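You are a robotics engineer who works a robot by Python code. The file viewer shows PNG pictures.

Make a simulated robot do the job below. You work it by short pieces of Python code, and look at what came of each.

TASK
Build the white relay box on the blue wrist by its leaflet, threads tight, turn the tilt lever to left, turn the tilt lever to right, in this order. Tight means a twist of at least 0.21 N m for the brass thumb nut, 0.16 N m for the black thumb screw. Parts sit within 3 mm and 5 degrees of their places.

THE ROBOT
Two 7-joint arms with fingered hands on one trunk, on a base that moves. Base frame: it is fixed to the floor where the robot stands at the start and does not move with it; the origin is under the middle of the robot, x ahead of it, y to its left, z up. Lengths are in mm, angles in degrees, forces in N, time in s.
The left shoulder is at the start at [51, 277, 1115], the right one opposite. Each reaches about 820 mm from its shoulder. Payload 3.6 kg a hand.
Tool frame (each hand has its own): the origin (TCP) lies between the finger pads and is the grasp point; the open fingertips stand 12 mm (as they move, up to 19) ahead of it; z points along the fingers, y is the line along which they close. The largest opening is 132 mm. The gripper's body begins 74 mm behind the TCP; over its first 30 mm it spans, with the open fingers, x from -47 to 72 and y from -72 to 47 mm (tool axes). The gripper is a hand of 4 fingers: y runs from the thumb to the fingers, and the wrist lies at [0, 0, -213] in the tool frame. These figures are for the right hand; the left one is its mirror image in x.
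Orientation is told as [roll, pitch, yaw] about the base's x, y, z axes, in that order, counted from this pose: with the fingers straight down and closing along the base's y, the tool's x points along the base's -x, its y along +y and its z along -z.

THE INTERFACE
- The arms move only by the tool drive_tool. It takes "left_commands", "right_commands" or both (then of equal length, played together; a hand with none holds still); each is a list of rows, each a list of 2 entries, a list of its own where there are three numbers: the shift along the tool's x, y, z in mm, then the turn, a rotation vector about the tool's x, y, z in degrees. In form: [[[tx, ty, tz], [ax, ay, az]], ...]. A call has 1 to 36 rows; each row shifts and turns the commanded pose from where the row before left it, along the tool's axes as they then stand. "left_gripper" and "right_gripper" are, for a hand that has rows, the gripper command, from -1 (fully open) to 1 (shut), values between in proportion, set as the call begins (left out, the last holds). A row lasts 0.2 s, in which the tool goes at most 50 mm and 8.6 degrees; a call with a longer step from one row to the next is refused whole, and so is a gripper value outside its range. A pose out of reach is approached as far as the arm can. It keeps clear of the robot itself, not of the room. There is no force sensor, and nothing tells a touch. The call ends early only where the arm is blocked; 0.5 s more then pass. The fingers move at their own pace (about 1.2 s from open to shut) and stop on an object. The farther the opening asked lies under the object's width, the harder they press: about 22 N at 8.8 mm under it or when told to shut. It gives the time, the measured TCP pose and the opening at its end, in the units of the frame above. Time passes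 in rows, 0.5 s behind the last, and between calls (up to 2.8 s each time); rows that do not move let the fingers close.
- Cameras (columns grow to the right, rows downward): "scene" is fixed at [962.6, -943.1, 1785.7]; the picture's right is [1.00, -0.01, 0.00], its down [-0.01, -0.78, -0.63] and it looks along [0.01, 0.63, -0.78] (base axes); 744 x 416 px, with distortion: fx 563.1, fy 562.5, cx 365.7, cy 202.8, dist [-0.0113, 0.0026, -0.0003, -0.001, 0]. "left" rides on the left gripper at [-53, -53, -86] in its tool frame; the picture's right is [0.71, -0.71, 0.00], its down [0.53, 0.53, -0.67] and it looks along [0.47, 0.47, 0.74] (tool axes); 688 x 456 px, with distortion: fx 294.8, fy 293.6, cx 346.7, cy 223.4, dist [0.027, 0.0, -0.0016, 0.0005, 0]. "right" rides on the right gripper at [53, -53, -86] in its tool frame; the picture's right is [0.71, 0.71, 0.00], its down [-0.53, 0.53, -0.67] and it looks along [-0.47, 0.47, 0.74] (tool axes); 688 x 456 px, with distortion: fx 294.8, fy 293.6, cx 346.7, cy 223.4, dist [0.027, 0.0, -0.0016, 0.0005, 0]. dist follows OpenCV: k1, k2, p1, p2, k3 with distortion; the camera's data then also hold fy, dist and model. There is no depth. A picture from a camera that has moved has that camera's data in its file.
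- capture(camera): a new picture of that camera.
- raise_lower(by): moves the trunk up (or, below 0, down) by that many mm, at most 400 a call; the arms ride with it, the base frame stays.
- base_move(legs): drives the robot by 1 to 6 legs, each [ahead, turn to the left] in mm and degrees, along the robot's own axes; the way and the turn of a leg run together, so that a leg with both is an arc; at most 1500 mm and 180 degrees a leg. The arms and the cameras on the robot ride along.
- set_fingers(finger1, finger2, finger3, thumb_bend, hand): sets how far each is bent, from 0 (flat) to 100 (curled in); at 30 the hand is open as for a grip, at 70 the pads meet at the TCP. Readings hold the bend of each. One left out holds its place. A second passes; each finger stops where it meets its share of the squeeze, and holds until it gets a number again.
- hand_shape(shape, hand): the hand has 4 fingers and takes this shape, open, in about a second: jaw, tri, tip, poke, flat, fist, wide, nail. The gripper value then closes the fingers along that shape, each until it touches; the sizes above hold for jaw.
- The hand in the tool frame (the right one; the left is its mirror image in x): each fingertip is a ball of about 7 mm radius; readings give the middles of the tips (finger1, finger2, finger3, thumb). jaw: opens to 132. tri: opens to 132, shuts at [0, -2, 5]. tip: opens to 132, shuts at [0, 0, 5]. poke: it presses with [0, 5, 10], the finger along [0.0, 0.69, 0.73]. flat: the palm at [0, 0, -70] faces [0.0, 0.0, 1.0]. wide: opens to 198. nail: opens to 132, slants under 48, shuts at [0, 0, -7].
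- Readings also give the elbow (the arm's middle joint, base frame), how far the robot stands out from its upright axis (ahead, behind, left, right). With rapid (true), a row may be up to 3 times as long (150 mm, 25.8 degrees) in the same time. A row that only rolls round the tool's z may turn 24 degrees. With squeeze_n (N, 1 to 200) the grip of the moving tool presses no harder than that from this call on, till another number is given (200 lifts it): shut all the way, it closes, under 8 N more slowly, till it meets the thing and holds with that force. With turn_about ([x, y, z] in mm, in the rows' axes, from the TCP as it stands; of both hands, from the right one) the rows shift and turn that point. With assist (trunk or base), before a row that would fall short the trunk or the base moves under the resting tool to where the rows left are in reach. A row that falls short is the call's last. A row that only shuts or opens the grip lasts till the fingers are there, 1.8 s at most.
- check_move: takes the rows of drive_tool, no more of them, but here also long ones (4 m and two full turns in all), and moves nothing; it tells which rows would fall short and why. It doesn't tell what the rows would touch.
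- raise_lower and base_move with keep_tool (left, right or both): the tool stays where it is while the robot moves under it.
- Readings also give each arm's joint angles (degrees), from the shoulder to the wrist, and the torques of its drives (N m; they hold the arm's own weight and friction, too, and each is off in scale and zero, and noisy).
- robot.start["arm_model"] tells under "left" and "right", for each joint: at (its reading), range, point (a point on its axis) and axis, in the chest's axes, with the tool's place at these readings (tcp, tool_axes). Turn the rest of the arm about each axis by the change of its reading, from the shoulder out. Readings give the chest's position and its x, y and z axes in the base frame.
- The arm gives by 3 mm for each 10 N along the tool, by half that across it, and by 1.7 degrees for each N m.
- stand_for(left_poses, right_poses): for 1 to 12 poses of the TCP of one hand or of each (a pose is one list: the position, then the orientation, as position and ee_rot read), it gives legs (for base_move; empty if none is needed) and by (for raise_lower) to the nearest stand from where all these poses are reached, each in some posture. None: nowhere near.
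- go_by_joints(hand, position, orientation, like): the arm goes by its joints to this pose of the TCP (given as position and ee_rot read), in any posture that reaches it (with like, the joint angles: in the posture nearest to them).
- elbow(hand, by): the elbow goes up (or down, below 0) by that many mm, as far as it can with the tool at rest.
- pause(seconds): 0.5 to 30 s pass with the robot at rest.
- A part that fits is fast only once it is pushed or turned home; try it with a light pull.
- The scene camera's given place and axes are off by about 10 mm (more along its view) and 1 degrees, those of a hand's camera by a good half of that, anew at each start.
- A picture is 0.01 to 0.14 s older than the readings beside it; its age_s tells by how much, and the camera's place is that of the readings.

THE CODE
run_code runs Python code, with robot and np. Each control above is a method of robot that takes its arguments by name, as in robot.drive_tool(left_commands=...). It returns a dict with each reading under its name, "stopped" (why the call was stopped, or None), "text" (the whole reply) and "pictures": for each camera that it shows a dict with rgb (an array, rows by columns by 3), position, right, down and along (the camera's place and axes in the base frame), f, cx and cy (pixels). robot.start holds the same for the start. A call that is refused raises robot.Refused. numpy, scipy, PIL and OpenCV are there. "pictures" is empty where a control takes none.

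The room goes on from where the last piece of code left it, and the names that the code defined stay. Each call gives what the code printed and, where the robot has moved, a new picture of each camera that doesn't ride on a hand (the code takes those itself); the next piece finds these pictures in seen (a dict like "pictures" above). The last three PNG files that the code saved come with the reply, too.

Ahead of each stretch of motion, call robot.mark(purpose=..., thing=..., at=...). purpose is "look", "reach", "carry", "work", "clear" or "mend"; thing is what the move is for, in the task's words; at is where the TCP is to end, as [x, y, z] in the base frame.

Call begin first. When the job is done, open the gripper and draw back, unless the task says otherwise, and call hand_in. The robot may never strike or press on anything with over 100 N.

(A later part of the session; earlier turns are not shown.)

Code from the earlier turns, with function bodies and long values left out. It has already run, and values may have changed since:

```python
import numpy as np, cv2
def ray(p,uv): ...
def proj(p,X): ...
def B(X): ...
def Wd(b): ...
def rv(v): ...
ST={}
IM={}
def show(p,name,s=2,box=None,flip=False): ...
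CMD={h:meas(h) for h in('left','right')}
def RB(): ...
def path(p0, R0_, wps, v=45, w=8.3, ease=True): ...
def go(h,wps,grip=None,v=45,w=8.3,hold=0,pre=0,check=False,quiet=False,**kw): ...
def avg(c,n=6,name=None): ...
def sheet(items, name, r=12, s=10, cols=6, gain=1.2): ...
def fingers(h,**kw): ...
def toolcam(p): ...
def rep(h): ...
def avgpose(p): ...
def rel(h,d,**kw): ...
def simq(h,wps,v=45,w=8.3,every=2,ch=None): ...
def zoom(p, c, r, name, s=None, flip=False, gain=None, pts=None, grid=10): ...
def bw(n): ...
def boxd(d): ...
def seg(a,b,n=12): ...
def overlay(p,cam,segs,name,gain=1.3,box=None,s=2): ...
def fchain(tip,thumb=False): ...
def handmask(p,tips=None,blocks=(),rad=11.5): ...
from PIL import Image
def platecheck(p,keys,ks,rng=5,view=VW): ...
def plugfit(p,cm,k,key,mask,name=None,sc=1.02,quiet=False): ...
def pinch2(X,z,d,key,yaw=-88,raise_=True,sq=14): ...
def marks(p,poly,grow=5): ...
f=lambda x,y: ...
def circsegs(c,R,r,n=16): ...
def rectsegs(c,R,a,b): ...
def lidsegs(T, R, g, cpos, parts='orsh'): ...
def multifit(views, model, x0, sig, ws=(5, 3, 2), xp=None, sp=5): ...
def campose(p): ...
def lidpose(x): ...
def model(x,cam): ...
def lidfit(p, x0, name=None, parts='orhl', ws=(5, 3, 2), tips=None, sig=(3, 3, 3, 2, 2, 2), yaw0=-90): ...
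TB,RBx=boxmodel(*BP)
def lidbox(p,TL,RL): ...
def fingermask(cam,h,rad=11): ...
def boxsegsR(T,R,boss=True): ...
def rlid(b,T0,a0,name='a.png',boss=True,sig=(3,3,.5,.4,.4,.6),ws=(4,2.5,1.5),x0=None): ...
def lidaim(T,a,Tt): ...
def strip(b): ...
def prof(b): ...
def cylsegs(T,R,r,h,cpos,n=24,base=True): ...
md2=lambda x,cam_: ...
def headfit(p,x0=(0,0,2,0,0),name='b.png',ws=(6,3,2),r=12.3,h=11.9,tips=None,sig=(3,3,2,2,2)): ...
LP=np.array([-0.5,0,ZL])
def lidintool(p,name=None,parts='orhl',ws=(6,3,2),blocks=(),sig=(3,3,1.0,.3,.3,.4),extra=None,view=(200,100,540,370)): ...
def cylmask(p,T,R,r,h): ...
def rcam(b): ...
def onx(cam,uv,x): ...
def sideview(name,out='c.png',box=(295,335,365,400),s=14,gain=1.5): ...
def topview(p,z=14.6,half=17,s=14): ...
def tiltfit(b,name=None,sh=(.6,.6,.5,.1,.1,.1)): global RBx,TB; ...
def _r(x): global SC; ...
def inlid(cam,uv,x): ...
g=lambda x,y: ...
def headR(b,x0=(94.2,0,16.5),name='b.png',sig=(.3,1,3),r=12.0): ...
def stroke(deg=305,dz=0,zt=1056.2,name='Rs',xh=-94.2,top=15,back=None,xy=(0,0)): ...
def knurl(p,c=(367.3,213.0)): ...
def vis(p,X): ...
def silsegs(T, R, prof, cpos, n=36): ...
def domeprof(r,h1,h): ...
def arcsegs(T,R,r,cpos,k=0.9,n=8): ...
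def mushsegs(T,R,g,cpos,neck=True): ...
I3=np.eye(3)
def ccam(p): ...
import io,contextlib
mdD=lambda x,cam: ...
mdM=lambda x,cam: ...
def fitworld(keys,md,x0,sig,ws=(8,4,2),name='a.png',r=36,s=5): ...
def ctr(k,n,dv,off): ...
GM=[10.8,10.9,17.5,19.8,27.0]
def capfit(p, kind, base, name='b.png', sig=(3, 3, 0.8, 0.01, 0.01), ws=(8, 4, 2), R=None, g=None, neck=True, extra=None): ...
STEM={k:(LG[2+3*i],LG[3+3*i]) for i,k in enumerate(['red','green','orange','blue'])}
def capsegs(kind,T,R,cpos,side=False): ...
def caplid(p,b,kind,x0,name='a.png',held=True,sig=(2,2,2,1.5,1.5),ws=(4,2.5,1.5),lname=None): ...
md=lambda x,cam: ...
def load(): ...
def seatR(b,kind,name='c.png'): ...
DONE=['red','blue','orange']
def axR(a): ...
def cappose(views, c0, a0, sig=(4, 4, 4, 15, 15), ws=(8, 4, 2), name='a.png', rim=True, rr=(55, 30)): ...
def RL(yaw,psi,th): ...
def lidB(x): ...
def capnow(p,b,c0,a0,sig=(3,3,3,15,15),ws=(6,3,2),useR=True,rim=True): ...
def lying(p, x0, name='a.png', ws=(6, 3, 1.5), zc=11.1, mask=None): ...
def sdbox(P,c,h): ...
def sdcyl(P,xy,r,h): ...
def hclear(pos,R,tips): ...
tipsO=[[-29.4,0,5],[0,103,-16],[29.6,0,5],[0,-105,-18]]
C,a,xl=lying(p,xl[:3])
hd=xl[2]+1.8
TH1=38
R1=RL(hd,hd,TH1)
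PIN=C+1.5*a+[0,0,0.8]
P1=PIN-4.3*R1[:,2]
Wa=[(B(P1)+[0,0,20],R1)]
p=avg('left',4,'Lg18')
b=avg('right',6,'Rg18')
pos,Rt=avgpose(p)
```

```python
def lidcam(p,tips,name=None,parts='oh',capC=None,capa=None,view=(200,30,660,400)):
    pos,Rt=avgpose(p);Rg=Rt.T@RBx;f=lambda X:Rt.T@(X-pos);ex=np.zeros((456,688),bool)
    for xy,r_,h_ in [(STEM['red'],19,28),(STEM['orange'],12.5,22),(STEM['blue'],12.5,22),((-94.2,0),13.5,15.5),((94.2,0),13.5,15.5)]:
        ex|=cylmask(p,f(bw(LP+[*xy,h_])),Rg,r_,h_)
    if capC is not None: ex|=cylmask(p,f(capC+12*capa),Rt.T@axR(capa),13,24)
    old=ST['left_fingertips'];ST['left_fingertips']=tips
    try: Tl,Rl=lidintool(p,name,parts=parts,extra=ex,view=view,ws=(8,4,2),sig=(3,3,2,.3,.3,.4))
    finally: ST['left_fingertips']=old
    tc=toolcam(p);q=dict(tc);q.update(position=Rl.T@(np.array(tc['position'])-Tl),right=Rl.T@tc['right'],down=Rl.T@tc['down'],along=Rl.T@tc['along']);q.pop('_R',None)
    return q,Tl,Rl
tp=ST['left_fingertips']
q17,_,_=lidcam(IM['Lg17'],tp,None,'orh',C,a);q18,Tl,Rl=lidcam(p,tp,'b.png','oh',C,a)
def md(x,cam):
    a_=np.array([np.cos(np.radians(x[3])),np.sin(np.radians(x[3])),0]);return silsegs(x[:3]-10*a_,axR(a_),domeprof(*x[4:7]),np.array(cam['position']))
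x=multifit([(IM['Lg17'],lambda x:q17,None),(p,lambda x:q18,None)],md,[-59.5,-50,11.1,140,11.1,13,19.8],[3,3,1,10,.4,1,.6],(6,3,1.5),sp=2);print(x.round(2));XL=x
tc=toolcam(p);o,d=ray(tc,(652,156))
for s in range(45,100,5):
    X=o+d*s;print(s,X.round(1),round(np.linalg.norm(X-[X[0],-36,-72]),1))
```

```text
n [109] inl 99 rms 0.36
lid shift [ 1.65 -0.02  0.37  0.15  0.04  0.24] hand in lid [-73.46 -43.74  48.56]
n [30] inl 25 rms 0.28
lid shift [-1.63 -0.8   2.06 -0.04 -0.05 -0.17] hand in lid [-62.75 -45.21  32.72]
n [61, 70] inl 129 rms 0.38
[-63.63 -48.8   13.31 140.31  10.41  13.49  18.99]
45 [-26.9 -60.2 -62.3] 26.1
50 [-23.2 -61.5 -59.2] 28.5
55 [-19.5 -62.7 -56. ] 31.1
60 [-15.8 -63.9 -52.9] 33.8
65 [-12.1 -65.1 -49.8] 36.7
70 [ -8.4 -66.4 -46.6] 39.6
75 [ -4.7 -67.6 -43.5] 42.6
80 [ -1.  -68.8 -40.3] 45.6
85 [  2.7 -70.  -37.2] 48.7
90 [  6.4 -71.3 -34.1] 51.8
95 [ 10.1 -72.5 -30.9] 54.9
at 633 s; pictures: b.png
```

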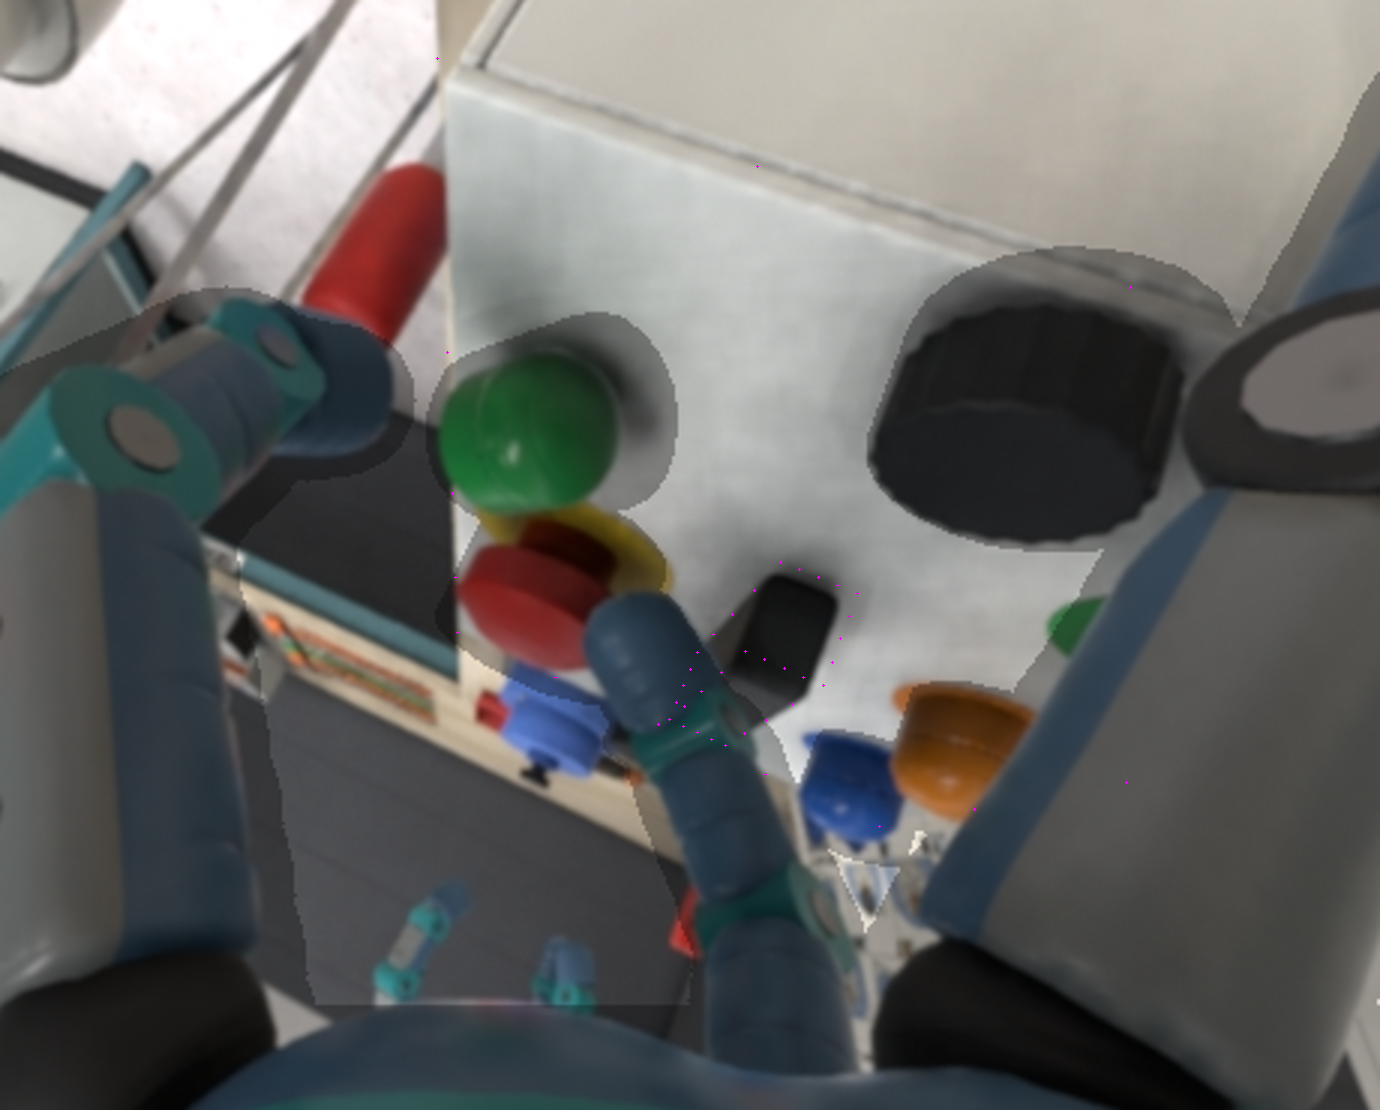

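```python
GD=[11.1,13.0,19.9]
def richsegs(T,R,c0,which=('screwL','red','orange','blue','ring','front')):
    S=[]
    if 'screwL' in which:S+=cylsegs(T+R@[-94.2,0,14.7],R,12.1,11.7,c0,n=16)
    if 'red' in which:S+=mushsegs(T+R@[0,-42,0.6],R,GM,c0,False)
    for k in('orange','blue'):
        if k in which:S+=silsegs(T+R@[*STEM[k],0.7],R,domeprof(*GD),c0)
    if 'ring' in which:S+=circsegs(T+R@[*STEM['green'],0],R,14.8)
    if 'stem' in which:S+=silsegs(T+R@[*STEM['green'],0],R,[(6.65,0),(6.65,7.7),(5.7,8.7)],c0)
    if 'front' in which:S+=[(T+R@[x_,-69.8,0],T+R@[x_+26,-69.8,0]) for x_ in np.arange(-104,104,26)]
    if 'back' in which:S+=[(T+R@[x_,69.8,0],T+R@[x_+26,69.8,0]) for x_ in np.arange(-104,104,26)]
    return S
def lidcam(p,which,name=None,extra=None,view=(200,30,660,400),x0=np.zeros(6),ws=(10,5,2),tips=None):
    pos,R=avgpose(p);tc=toolcam(p);c0=np.array(tc['position']);T0=R.T@(bw(LP)-pos);R0_=R.T@RBx
    pose=lambda x:(T0+R0_@x[:3],R0_@rv(np.radians(x[3:6])));md=lambda x,cam:richsegs(*pose(x),c0,which)
    mk=handmask(p,tips,rad=10)
    if extra is not None:mk=mk|extra
    x=multifit([(p,lambda x:tc,mk)],md,x0,(3,3,2,.3,.3,.3),ws,sp=3);Tl,Rl=pose(x);print('lid shift',x.round(2),'hand in lid',(-Rl.T@Tl).round(2))
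    if name:
        q=dict(p);q['rgb']=np.asarray(p['rgb'])*np.where(mk,0.7,1)[...,None];overlay(q,tc,[seg(a,b,4) for a,b in md(x,tc)],name,gain=1.4,box=view,s=3)
    q=dict(tc);q.update(position=Rl.T@(c0-Tl),right=Rl.T@tc['right'],down=Rl.T@tc['down'],along=Rl.T@tc['along']);q.pop('_R',None)
    return q,Tl,Rl
W_=('screwL','red','orange','blue','ring','front')
q17,_,_=lidcam(IM['Lg17'],W_,'c.png');q18,Tl,Rl=lidcam(p,W_,'b.png')
x=multifit([(IM['Lg17'],lambda x:q17,None),(p,lambda x:q18,None)],md,[-59.5,-50,11.1,140,11.1,13,19.8],[3,3,1,10,.4,1,.6],(6,3,1.5),sp=2);print(x.round(2));XL=x
```

```text
n [297] inl 238 rms 0.36
lid shift [ 1.05 -0.6   0.08  0.2   0.25 -0.1 ] hand in lid [-72.77 -43.55  48.63]
n [278] inl 230 rms 0.42
lid shift [ 1.61 -1.15  0.69 -0.16  0.02 -0.33] hand in lid [-65.91 -45.12  33.91]
n [73, 81] inl 153 rms 0.33
[-62.66 -48.79  12.2  139.54  11.16  11.69  19.09]
at 633 s; pictures: c.png, b.png
```

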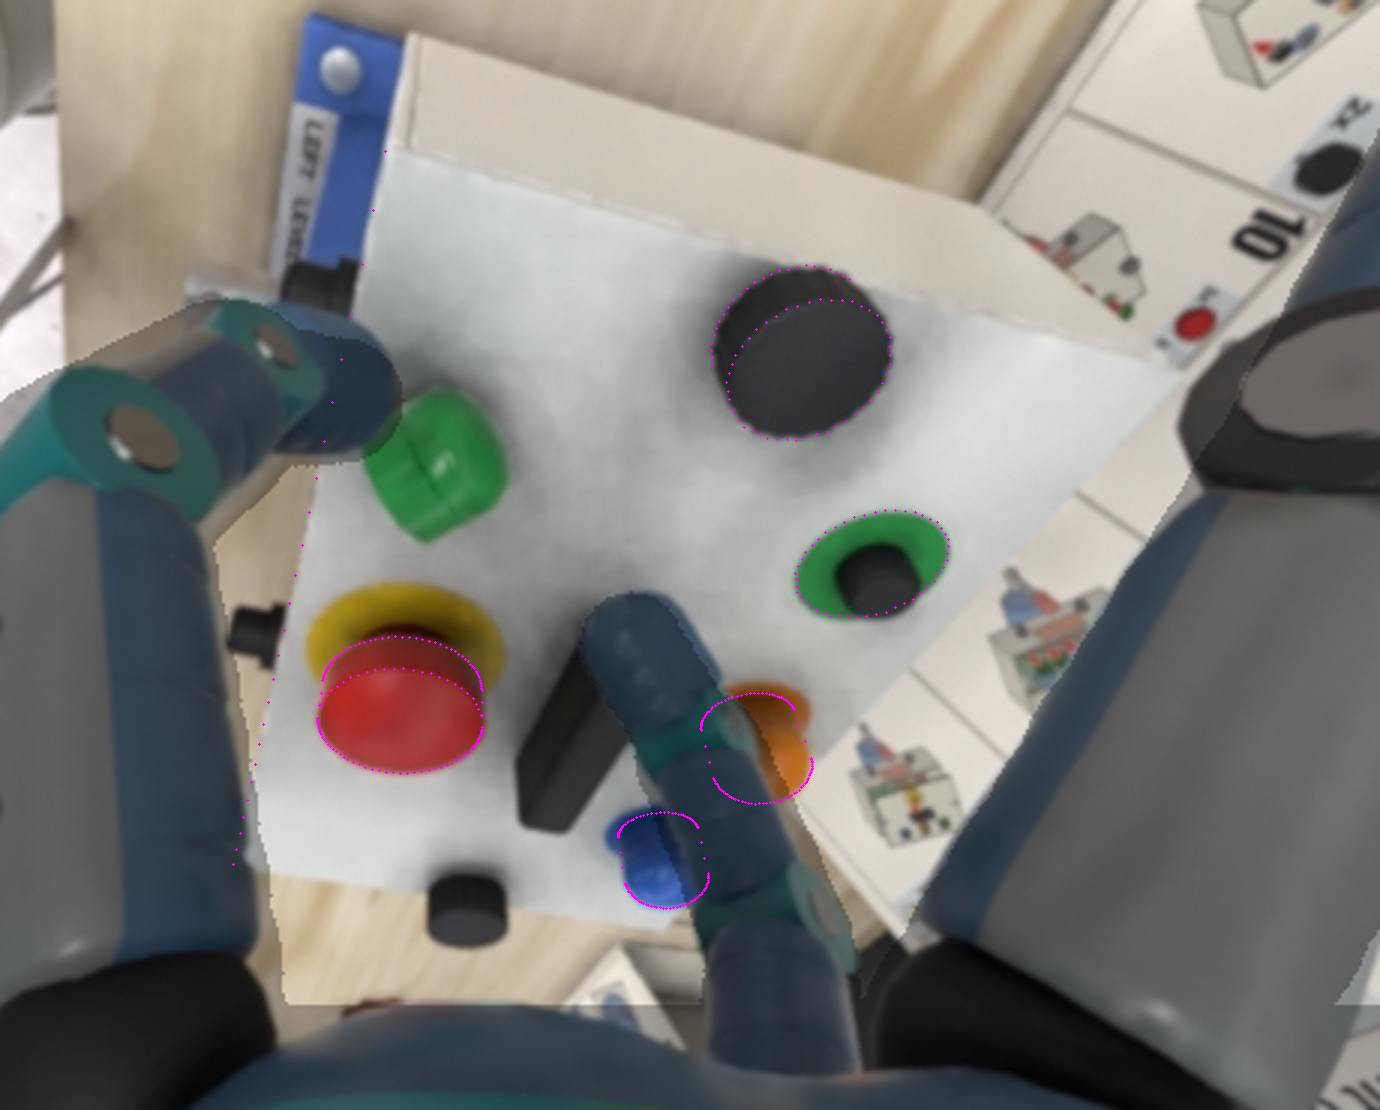

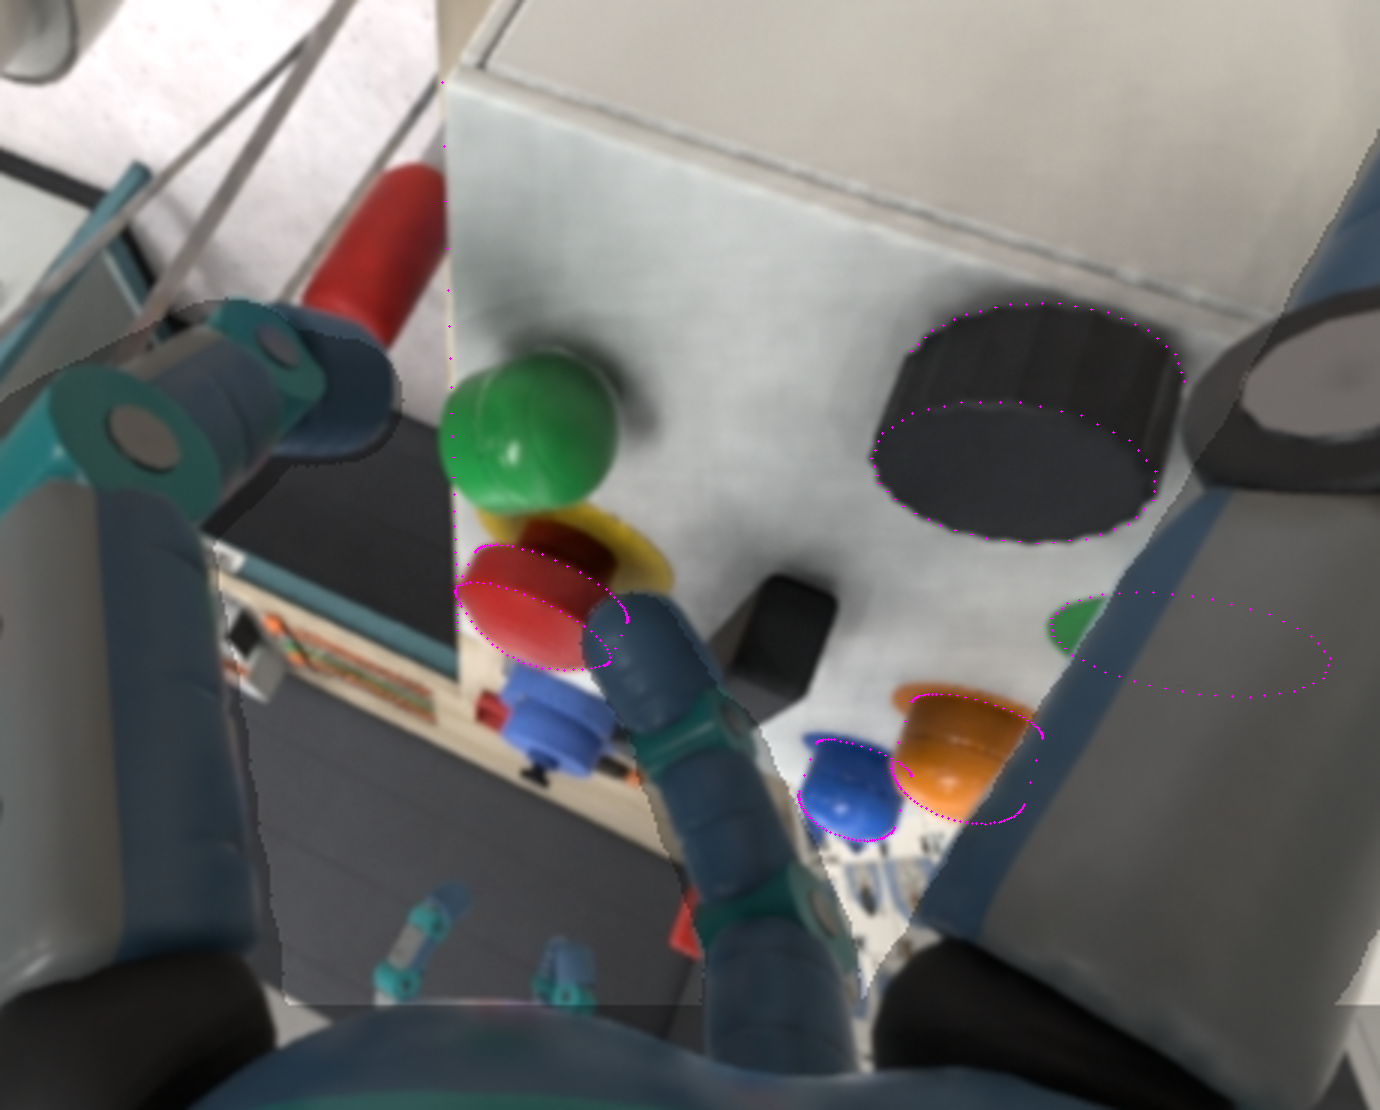

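```python
hl=-Rl.T@Tl;aL=np.array([np.cos(np.radians(139.8)),np.sin(np.radians(139.8)),0]);CL=np.array([-61.5,-48.7,11.2])
zt=Rl.T@np.array([0,0,1.]);tgt=CL+1.5*aL+[0,0,0.9]-4.3*zt;print(tgt,tgt-hl)
pos,Rt=avgpose(p);print(hclear(bw(LP+tgt),Rt,ST['left_fingertips']))
t0=np.array(ST['left_joint torques'])
r=rel('left',boxd(tgt-hl),v=5);load()
p=avg('left',4,'Lg19');b=avg('right',6,'Rg19');cR=tiltfit(b)
show(b['rgb']*1.4,'c.png',10,(320,355,420,455),flip=True)
q19,Tl,Rl=lidcam(p,('screwL','red','orange','blue'),'b.png')
x=multifit([(p,lambda x:q19,None)],md,[*CL,139.8,11.1,13,19.8],[2,2,.2,5,.2,1,.4],(6,3,1.5),sp=2);print(x.round(2),'centre in tool',(Tl+Rl@x[:3]).round(2))
pts=np.concatenate([proj(q19,seg(a_,b_,3)) for a_,b_ in md(x,q19)]);zoom(p,(367,205),70,'a.png',s=6,pts=pts)
```

```text
[-64.68 -46.05  15.49] [  1.24  -0.93 -18.41]
{'f1': ('box', 1.7), 'f2': ('mush', 55.9), 'f3': ('box', 2.3), 'th': ('screw', 8.9), 'cam': ('screw', 53.9), 'palm': ('screw', 37.8)}
left joints allow a turn about the tool's z of: [290.0, -50.0]
left B [ -63.07  -35.94 1056.94] yaw 142.0 err [-0.86  1.61  0.99] rot [-0.11  0.01  0.18] read [-0.4  0.6  1.9] gap 88.4 q [ 56.  49. -68. 119. -80.  65. 123.]
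err z 1.4 force [0.1 0.1 0.1] gap 88.4
n [158] inl 158 rms 0.30
tilt -0.07 shift [ 0.17  1.81  0.2  -0.07  0.06  0.08]
n [226] inl 184 rms 0.41
lid shift [ 2.19 -0.72 -0.08 -0.16  0.   -0.4 ] hand in lid [-65.21 -47.1   16.36]
n [83] inl 83 rms 0.33
[-59.38 -49.66  11.35 136.9   11.42  13.68  19.83] centre in tool [1.74 1.75 7.71]
a.png px = (297,135) + xy/6
at 634 s; pictures: scene, c.png, b.png, a.png
```

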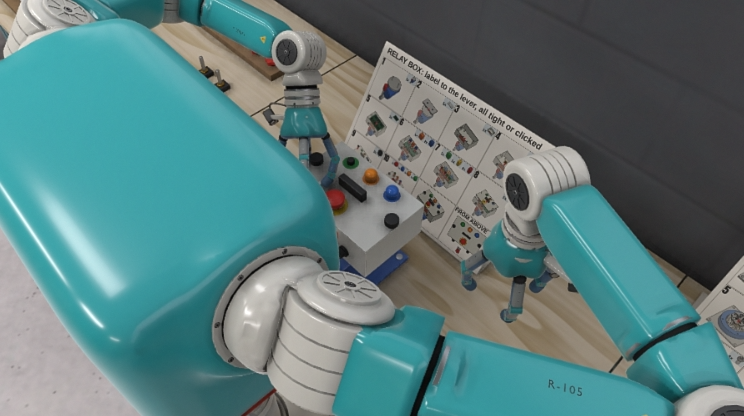

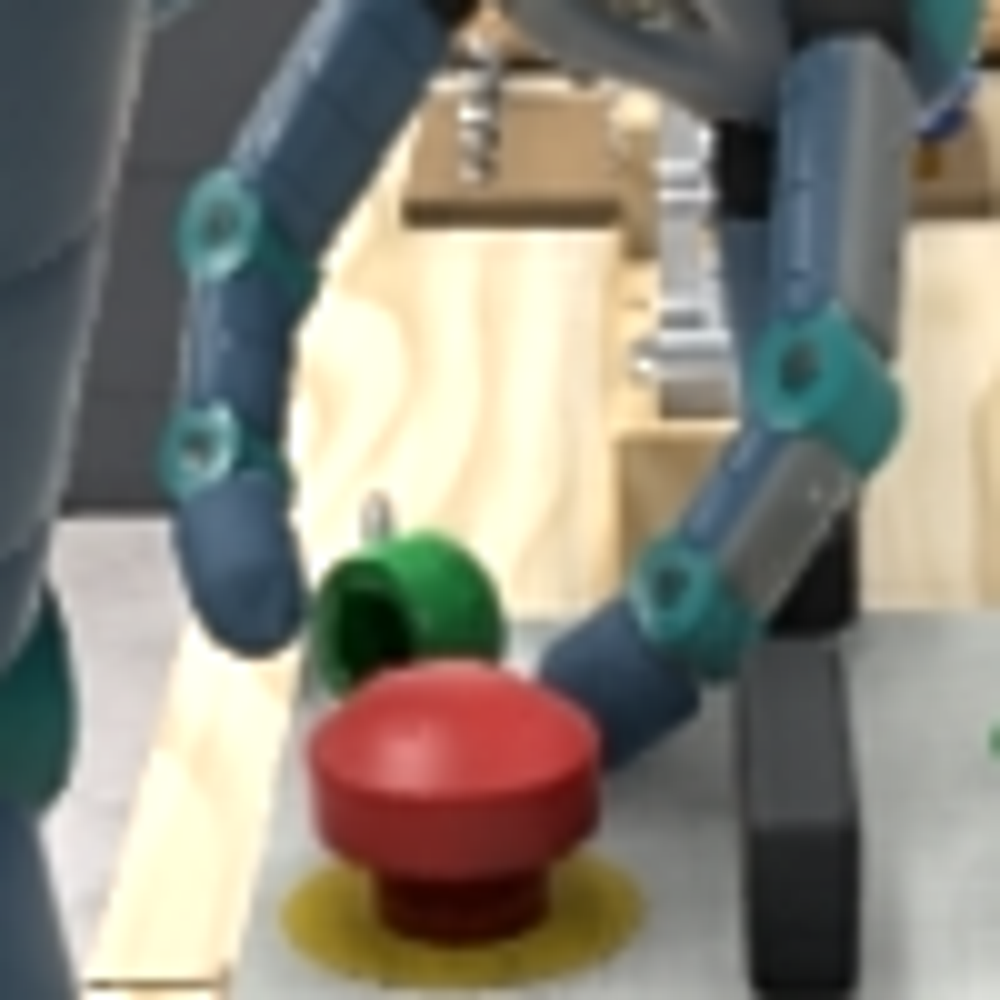

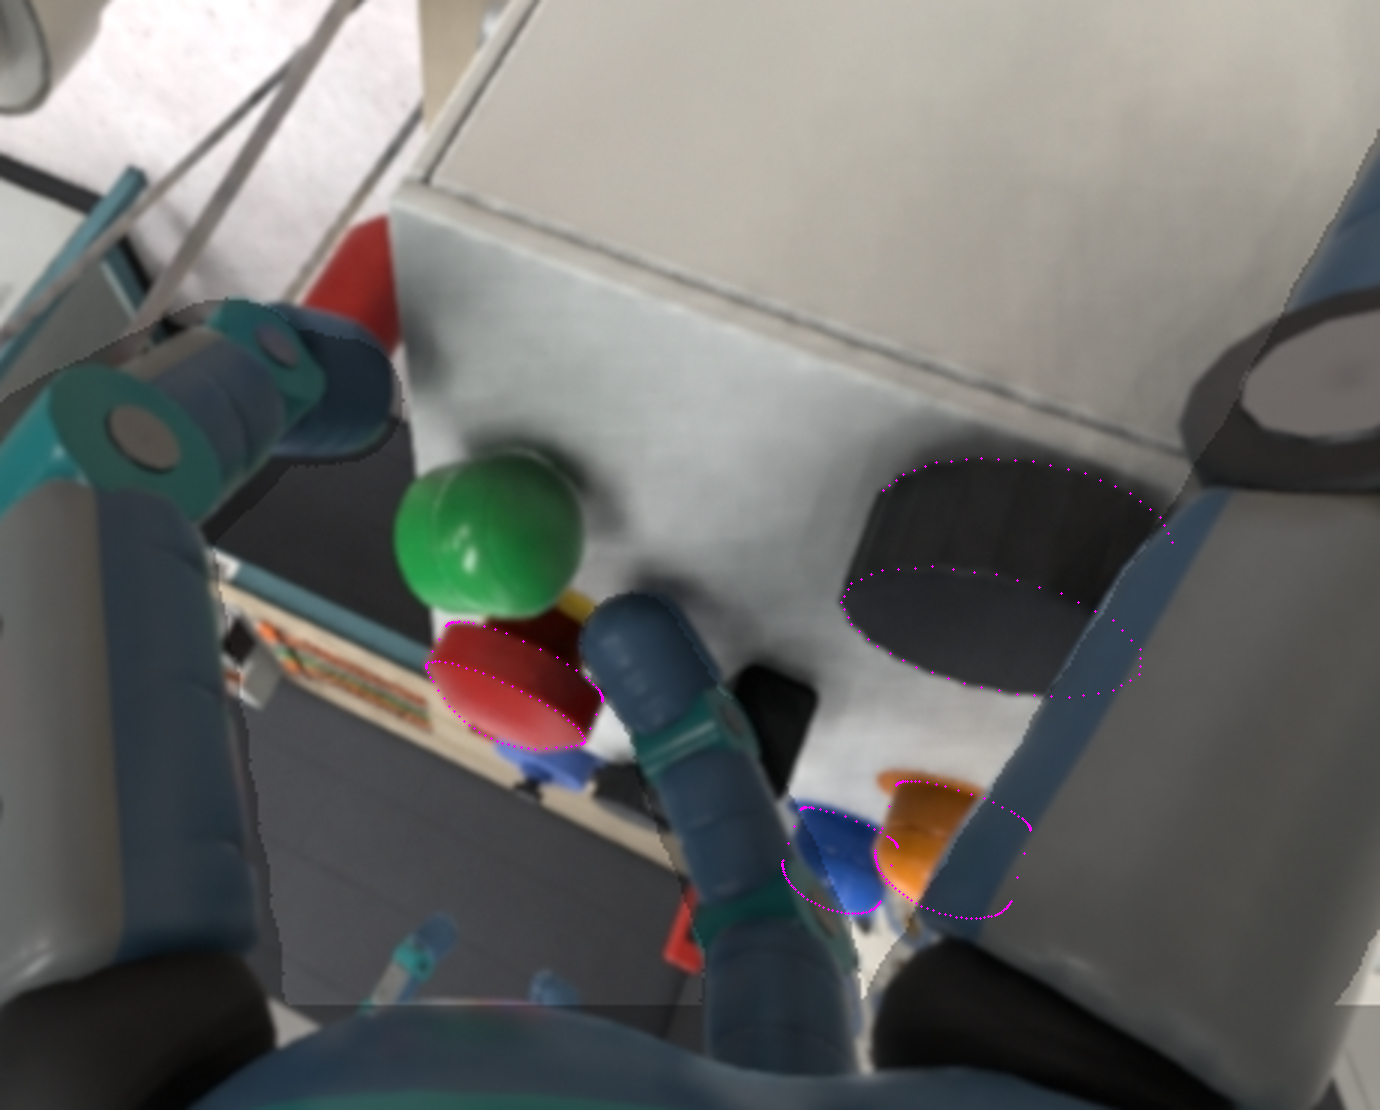

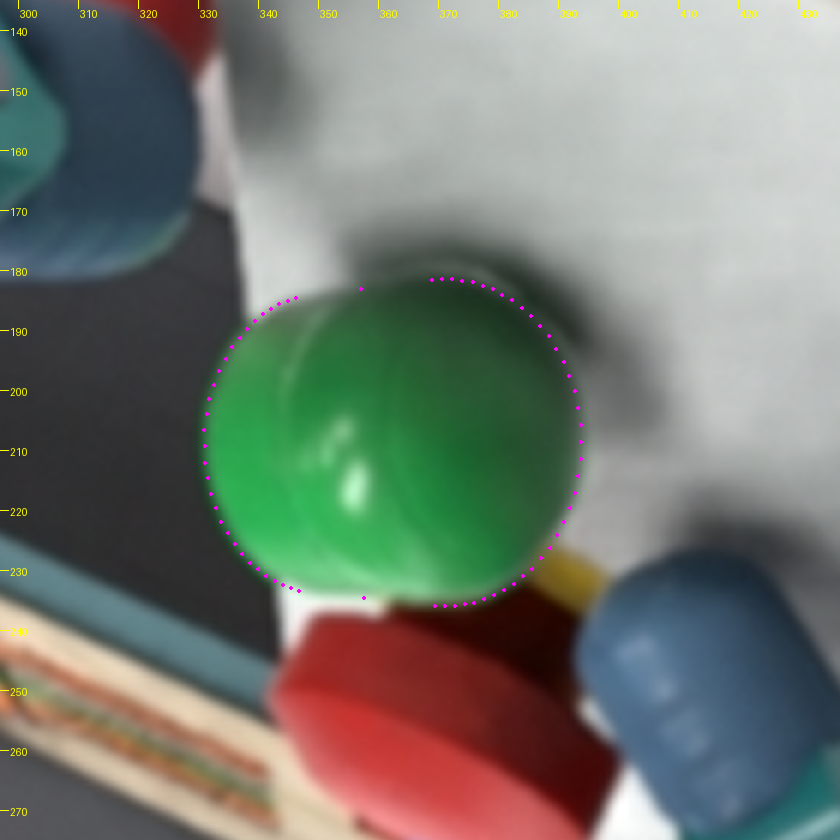

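```python
def inlidcam(c):
    q=dict(c);q.update(position=RBx.T@(np.array(c['position'])-bw(LP)),right=RBx.T@c['right'],down=RBx.T@c['down'],along=RBx.T@c['along']);q.pop('_R',None);return q
def occl(cam,kinds):
    m=np.zeros((456,688),np.uint8)
    for k in kinds:
        P=np.concatenate([proj(cam,np.array(s)) for s in capsegs(k,np.array([*STEM[k],0.6]),I3,np.array(cam['position']))]);cv2.fillConvexPoly(m,cv2.convexHull(P.round().astype(np.int32)),1)
    return cv2.dilate(m,np.ones((3,3),np.uint8))>0
qR=inlidcam(cR);mR=occl(qR,DONE)|fingermask(cR,'left',rad=7)
x=multifit([(p,lambda x:q19,None),(b,lambda x:qR,mR)],md,[-60.5,-49.2,11.2,139,11.2,13,19.8],[2,2,.5,5,.3,1,.4],(4,2.5,1.5),sp=1.5);print(x.round(2),'centre in tool',(Tl+Rl@x[:3]).round(2))
pts=np.concatenate([proj(qR,seg(a_,b_,3)) for a_,b_ in md(x,qR)]);zoom(b,(379,391),25,'a.png',s=14,pts=pts);XL=x
```

```text
n [102, 40] inl 142 rms 0.31
[-60.26 -49.47  11.68 136.65  11.37  13.4   19.8 ] centre in tool [1.33 1.32 6.97]
a.png px = (354,366) + xy/14
at 634 s; pictures: a.png
```

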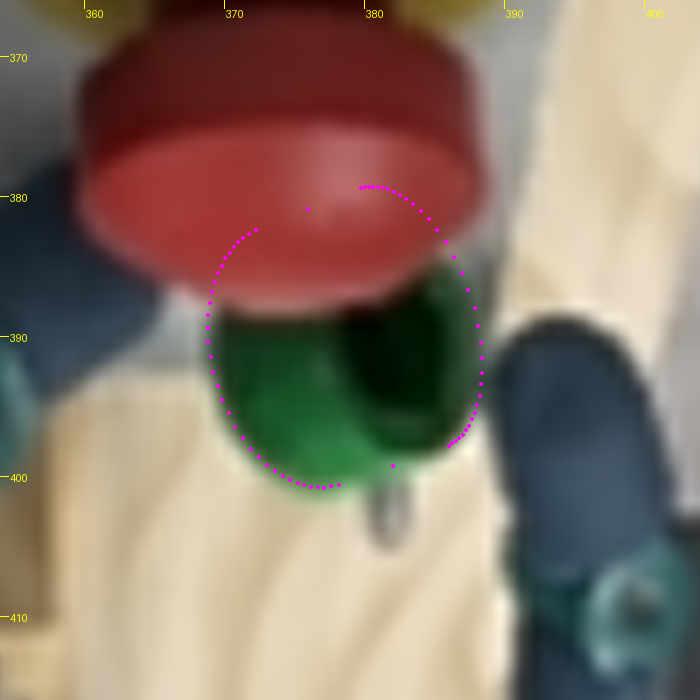

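```python
fingers('left',finger1=66,finger3=66)
p=avg('left',4,'Lg20');b=avg('right',6,'Rg20');rep('left')
sheet([('open',IM['Lg19'],(367,205)),('pinch',p,(367,205))],'a.png',r=65,s=5,cols=2)
show(b['rgb']*1.4,'c.png',10,(330,355,420,435),flip=True)
```

```text
left bend [62.0, 5.0, 62.0, 0.0] tips [[-19.5, 0.2, 7.6], [-0.5, 96.5, -9.6], [18.3, -0.2, 7.0], [0.1, -98.1, -13.0]] gap 86.3
left B [ -62.99  -35.78 1056.77] yaw 141.9 err [-0.77  1.77  0.82] rot [-0.05 -0.02  0.11] read [-0.3  0.8  1.7] gap 86.3 q [ 56.  49. -68. 119. -80.  65. 123.]
at 635 s; pictures: scene, a.png, c.png
```

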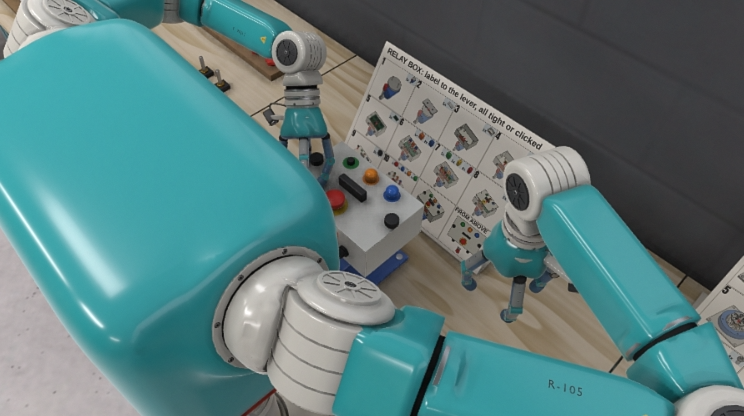

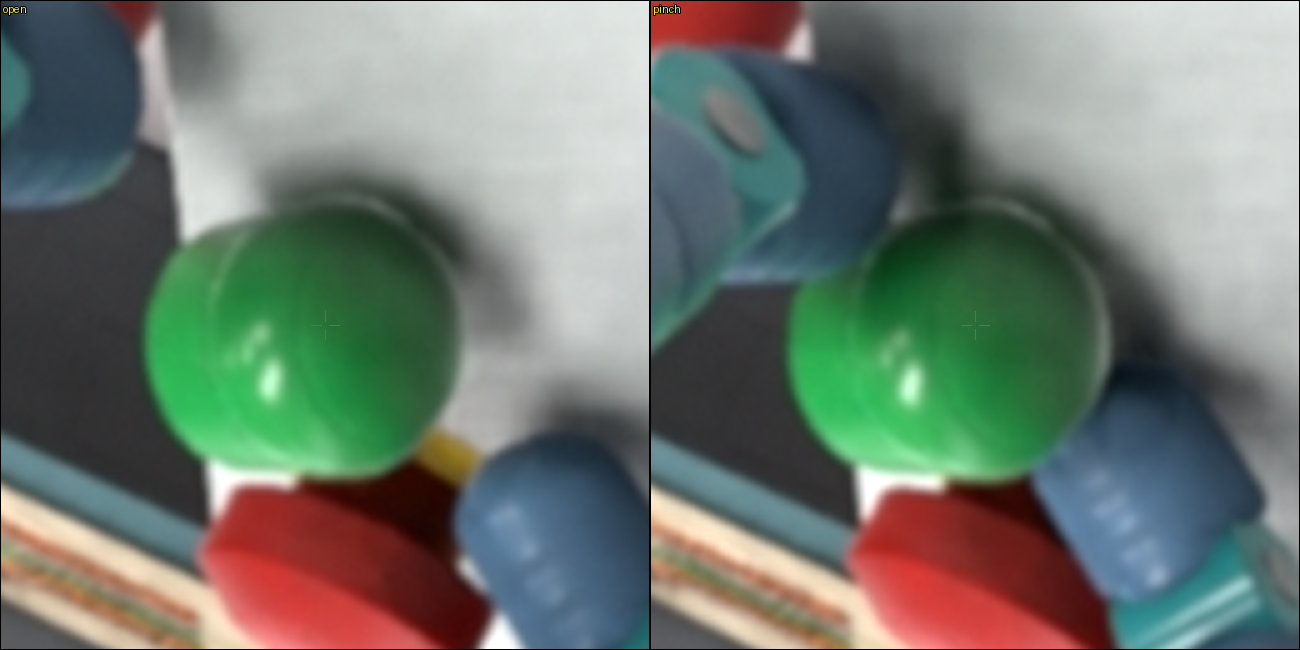

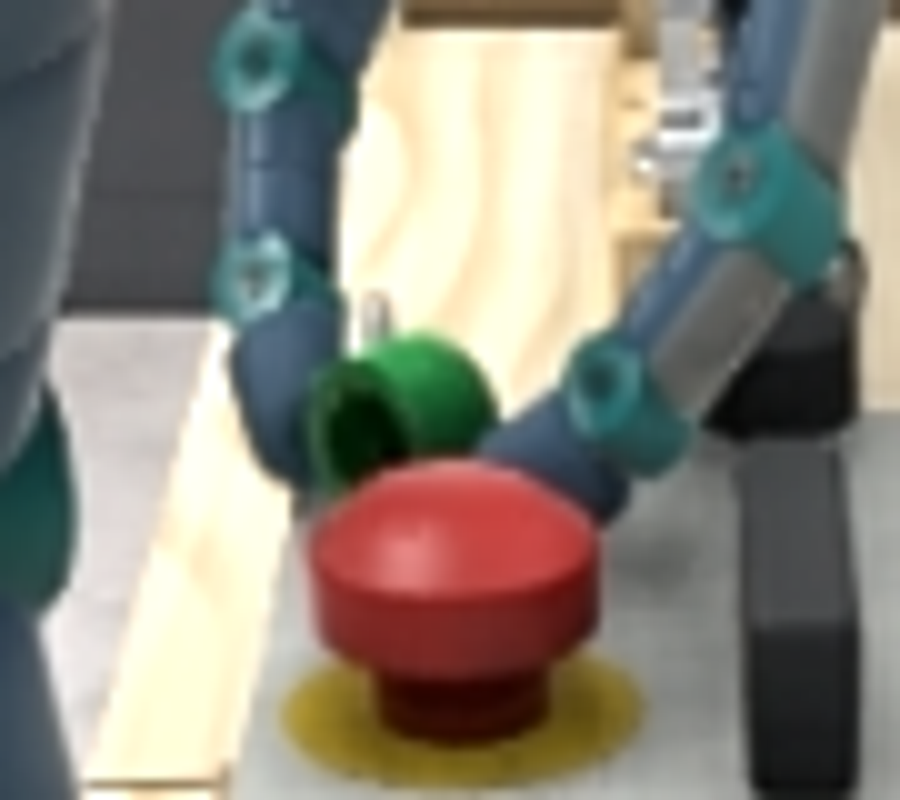

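```python
r=rel('left',[0,0,8],v=2.7,pre=3);print(ST['left_bend'],ST['left_fingertips'])
p=avg('left',4,'Lg21');b=avg('right',6,'Rg21')
sheet([('pinch',IM['Lg20'],(367,205)),('lift',p,(367,205))],'a.png',r=65,s=5,cols=2)
show(b['rgb']*1.4,'c.png',10,(330,355,420,435),flip=True)
```

```text
left joints allow a turn about the tool's z of: [290.0, -50.0]
left B [ -62.51  -36.29 1064.14] yaw 141.8 err [-0.3   1.26  0.19] rot [ 0.03 -0.04  0.04] read [0.8 1.5 0.8] gap 85.7 q [ 56.  50. -68. 120. -79.  66. 123.]
[64.0, 5.0, 64.0, 0.0] [[-16.0, 0.3, 6.2], [-0.5, 96.5, -9.6], [16.2, 0.6, 6.2], [0.1, -98.1, -13.0]]
at 637 s; pictures: scene, a.png, c.png
```

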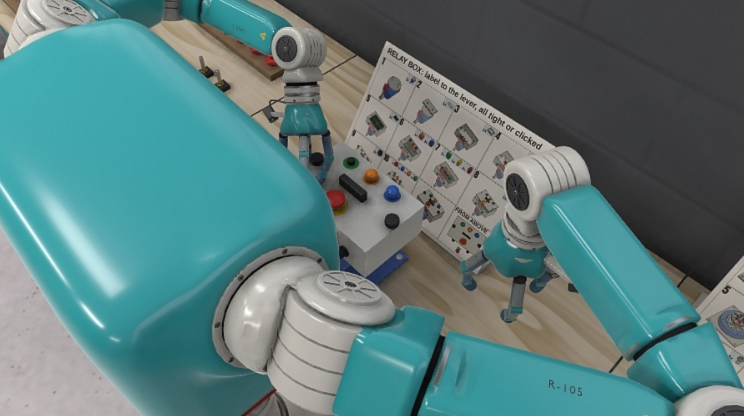

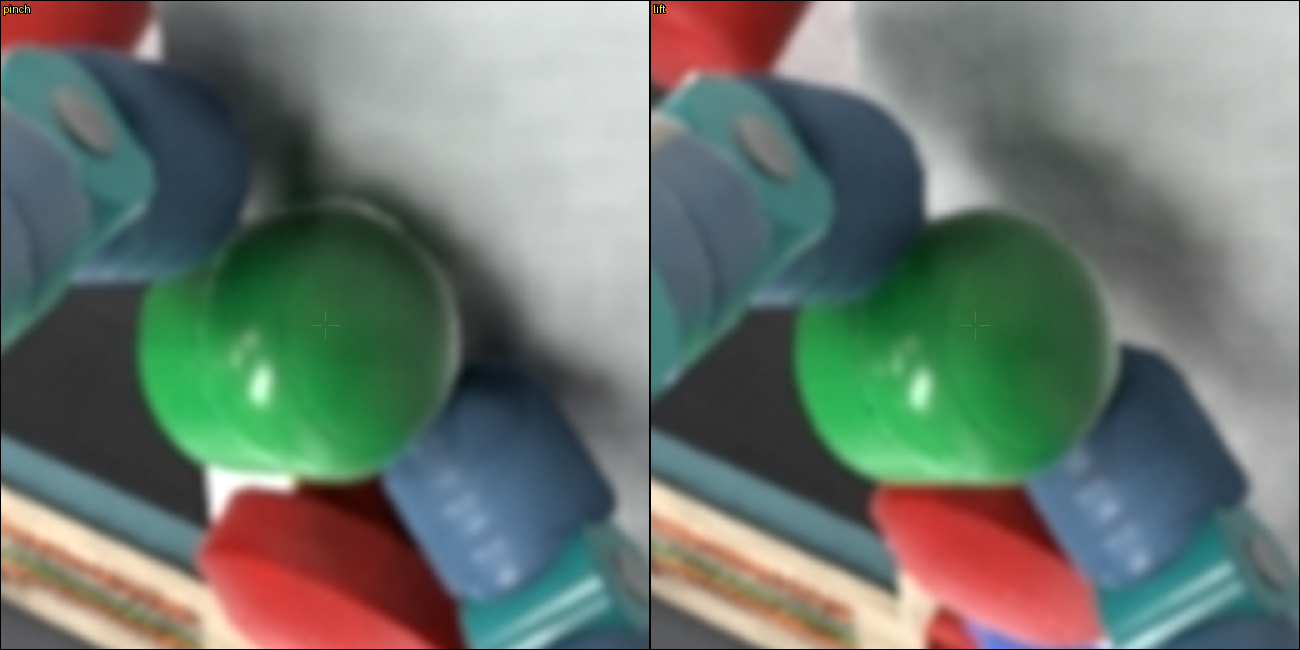

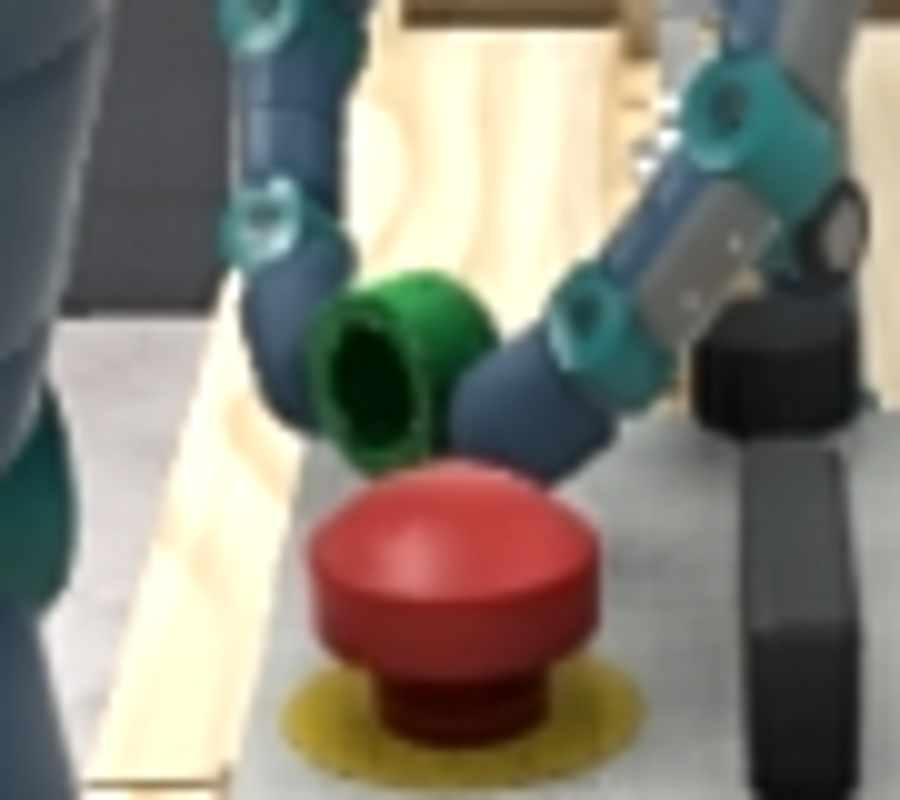

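```python
def heldfit(p,b,c0,a0,which,sig=(2,2,2,6,6),ws=(4,2.5,1.5),name='a.png',lname=None,kinds=None,rimR=False,rimL=False,rad=8):
    # cap pose in the tool frame from both cameras, each tied to the lid
    cR=tiltfit(b);qR=inlidcam(cR);pos,Rt=avgpose(p)
    ex=cylmask(p,np.array(c0)+12*np.array(a0),axR(a0),13,24)
    q,Tl,Rl=lidcam(p,which,lname,extra=ex,view=(20,0,680,400))
    R0_=axR(a0)
    def pose(x):
        R=R0_@rv(np.radians([x[3],x[4],0]));return Rl.T@(np.array(c0)+x[:3]-10*R[:,2]-Tl),Rl.T@R
    def md(x,cam):
        T,R=pose(x);S=silsegs(T,R,domeprof(*GD),np.array(cam['position']))
        if (rimR if cam['cam']=='right' else rimL):S+=circsegs(T,R,7.4,12)
        return S
    mR=occl(qR,kinds or DONE)|fingermask(cR,'left',rad=rad);mL=handmask(p,rad=9.5)
    x=multifit([(p,lambda x:q,mL),(b,lambda x:qR,mR)],md,np.zeros(5),sig,ws,sp=1.5);T,R=pose(x)
    ct=Tl+Rl@(T+10*R[:,2]);at=Rl@R[:,2];print('centre tool',ct.round(2),'axis tool',at.round(3),'| base in lid',T.round(2),'axis in lid',R[:,2].round(3))
    out=Image.new('RGB',(1400,700))
    for i,(im,cam,r_,s_) in enumerate([(p,q,50,7),(b,qR,25,14)]):
        pts=np.concatenate([proj(cam,seg(a_,b_,3)) for a_,b_ in md(x,cam)])
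        with contextlib.redirect_stdout(io.StringIO()):zoom(im,(pts.min(0)+pts.max(0))/2,r_,name,s=s_,pts=pts)
        t=Image.open(name);out.paste(t.rotate(180) if i else t,(700*i,0))
    out.save(name);return ct,at,T,R[:,2],Tl,Rl
GD=[11.3,13.3,19.9]
ct,at,Tb,ab,Tl,Rl=heldfit(p,b,[0.8,1.5,6.3],[0,-0.79,-0.61],('screwL','red','orange','blue'),rimR=True)
def upright(at,psi):
    # tool orientation that makes the held cap's axis the lid's normal, with the hand leaning to heading psi
    n=RBx[:,2];h=-np.array([0,0,1.]);h=h-at*(h@at);h/=np.linalg.norm(h)
    d=RB()@[np.cos(np.radians(psi)),np.sin(np.radians(psi)),0];d-=n*(d@n);d/=np.linalg.norm(d)
    return np.c_[n,d,np.cross(n,d)]@np.c_[at,h,np.cross(at,h)].T
R2=upright(at,130);print('lean',np.degrees(np.arccos(-R2[2,2])),'x axis',(RB().T@R2[:,0]).round(2))
P2=bw(LP+[*STEM['green'],3])-R2@(ct-10*at);print(B(P2),hclear(P2,R2,ST['left_fingertips']))
Rm=RL(141.8-90,136,45)
W=[(lidB([-66,-35,45]),None,18),(lidB([-66,-15,80]),RL(125,140,39)),(lidB([-64,10,88]),Rm),(lidB([-60,40,80]),RL(-35,132,50)),(B(P2)+[0,0,38],R2),(B(P2)+[-0.3,-1.5,17],R2,12)]
W[0]=(W[0][0],CMD['left'][1],18)
mn={}
for p_,R_ in path(*CMD['left'],[(Wd(x[0]),x[1],*x[2:]) for x in W]):
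    for k,v in hclear(p_,R_,ST['left_fingertips']).items():
        if k not in mn or v[1]<mn[k][1]:mn[k]=v
print(mn);simq('left',W,every=3);r=go('left',W,check=True)
```

```text
n [166] inl 166 rms 0.30
tilt 0.12 shift [ 0.15  1.79  0.24 -0.06  0.07  0.1 ]
n [189] inl 140 rms 0.41
lid shift [ 1.86 -1.39  0.15 -0.18  0.17 -0.44] hand in lid [-64.94 -46.88  22.92]
n [70, 36] inl 106 rms 0.30
centre tool [0.81 1.37 5.55] axis tool [-0.07 -0.79 -0.61] | base in lid [-52.83 -54.96  19.48] axis in lid [-0.81  0.58 -0.01]
lean 52.30652812738498 x axis [-0.8  -0.6  -0.07]
[ -56.     58.88 1058.24] {'f1': ('box', 5.1), 'f2': ('box', 25.5), 'f3': ('box', 2.7), 'th': ('handle', 72.9), 'cam': ('orange', 88.3), 'palm': ('box', 46.4)}
{'f1': ('orange', 19.7), 'f2': ('box', 9.4), 'f3': ('box', 19.7), 'th': ('box', 8.1), 'cam': ('screw', 63.4), 'palm': ('screw', 56.2)}
1 [ -64.  -31. 1075.] [ 57.  50. -67. 119. -78.  66. 122.] 0.3 [-442.  -39. 1255.] 312
4 [ -66.   -4. 1121.] [ 61.  50. -61. 114. -70.  73. 104.] 0.0 [-436.  -28. 1273.] 312
7 [ -66.    5. 1123.] [ 58.  48. -57. 112. -69.  76.  78.] 0.3 [-433.  -31. 1259.] 301
10 [ -65.   13. 1126.] [ 56.  46. -54. 108. -68.  80.  52.] 0.3 [-426.  -31. 1246.] 288
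13 [ -65.   21. 1129.] [ 55.  43. -51. 104. -67.  84.  27.] 0.3 [-415.  -28. 1236.] 276
16 [ -64.   30. 1127.] [ 53.  40. -48. 101. -68.  87.   2.] 0.2 [-407.  -29. 1222.] 263
19 [ -63.   38. 1124.] [ 52.  38. -46.  97. -69.  91. -23.] 0.2 [-397.  -29. 1211.] 250
22 [ -63.   46. 1122.] [ 52.  35. -44.  93. -69.  94. -47.] 0.2 [-384.  -27. 1203.] 237
25 [ -60.   54. 1113.] [ 51.  31. -42.  87. -71.  98. -72.] 0.0 [-369.  -25. 1194.] 217
28 [ -56.   58. 1086.] [ 50.  28. -43.  82. -73.  99. -89.] 0.2 [-356.  -28. 1182.] 188
29 every row is in reach
left fingertips at the last pose, as now bent (base frame): [[960.0, -265.0, 1074.0], [963.0, -192.0, 1006.0], [929.0, -260.0, 1071.0], [930.0, -306.0, 1161.0]]
at 637 s; pictures: scene, a.png
```

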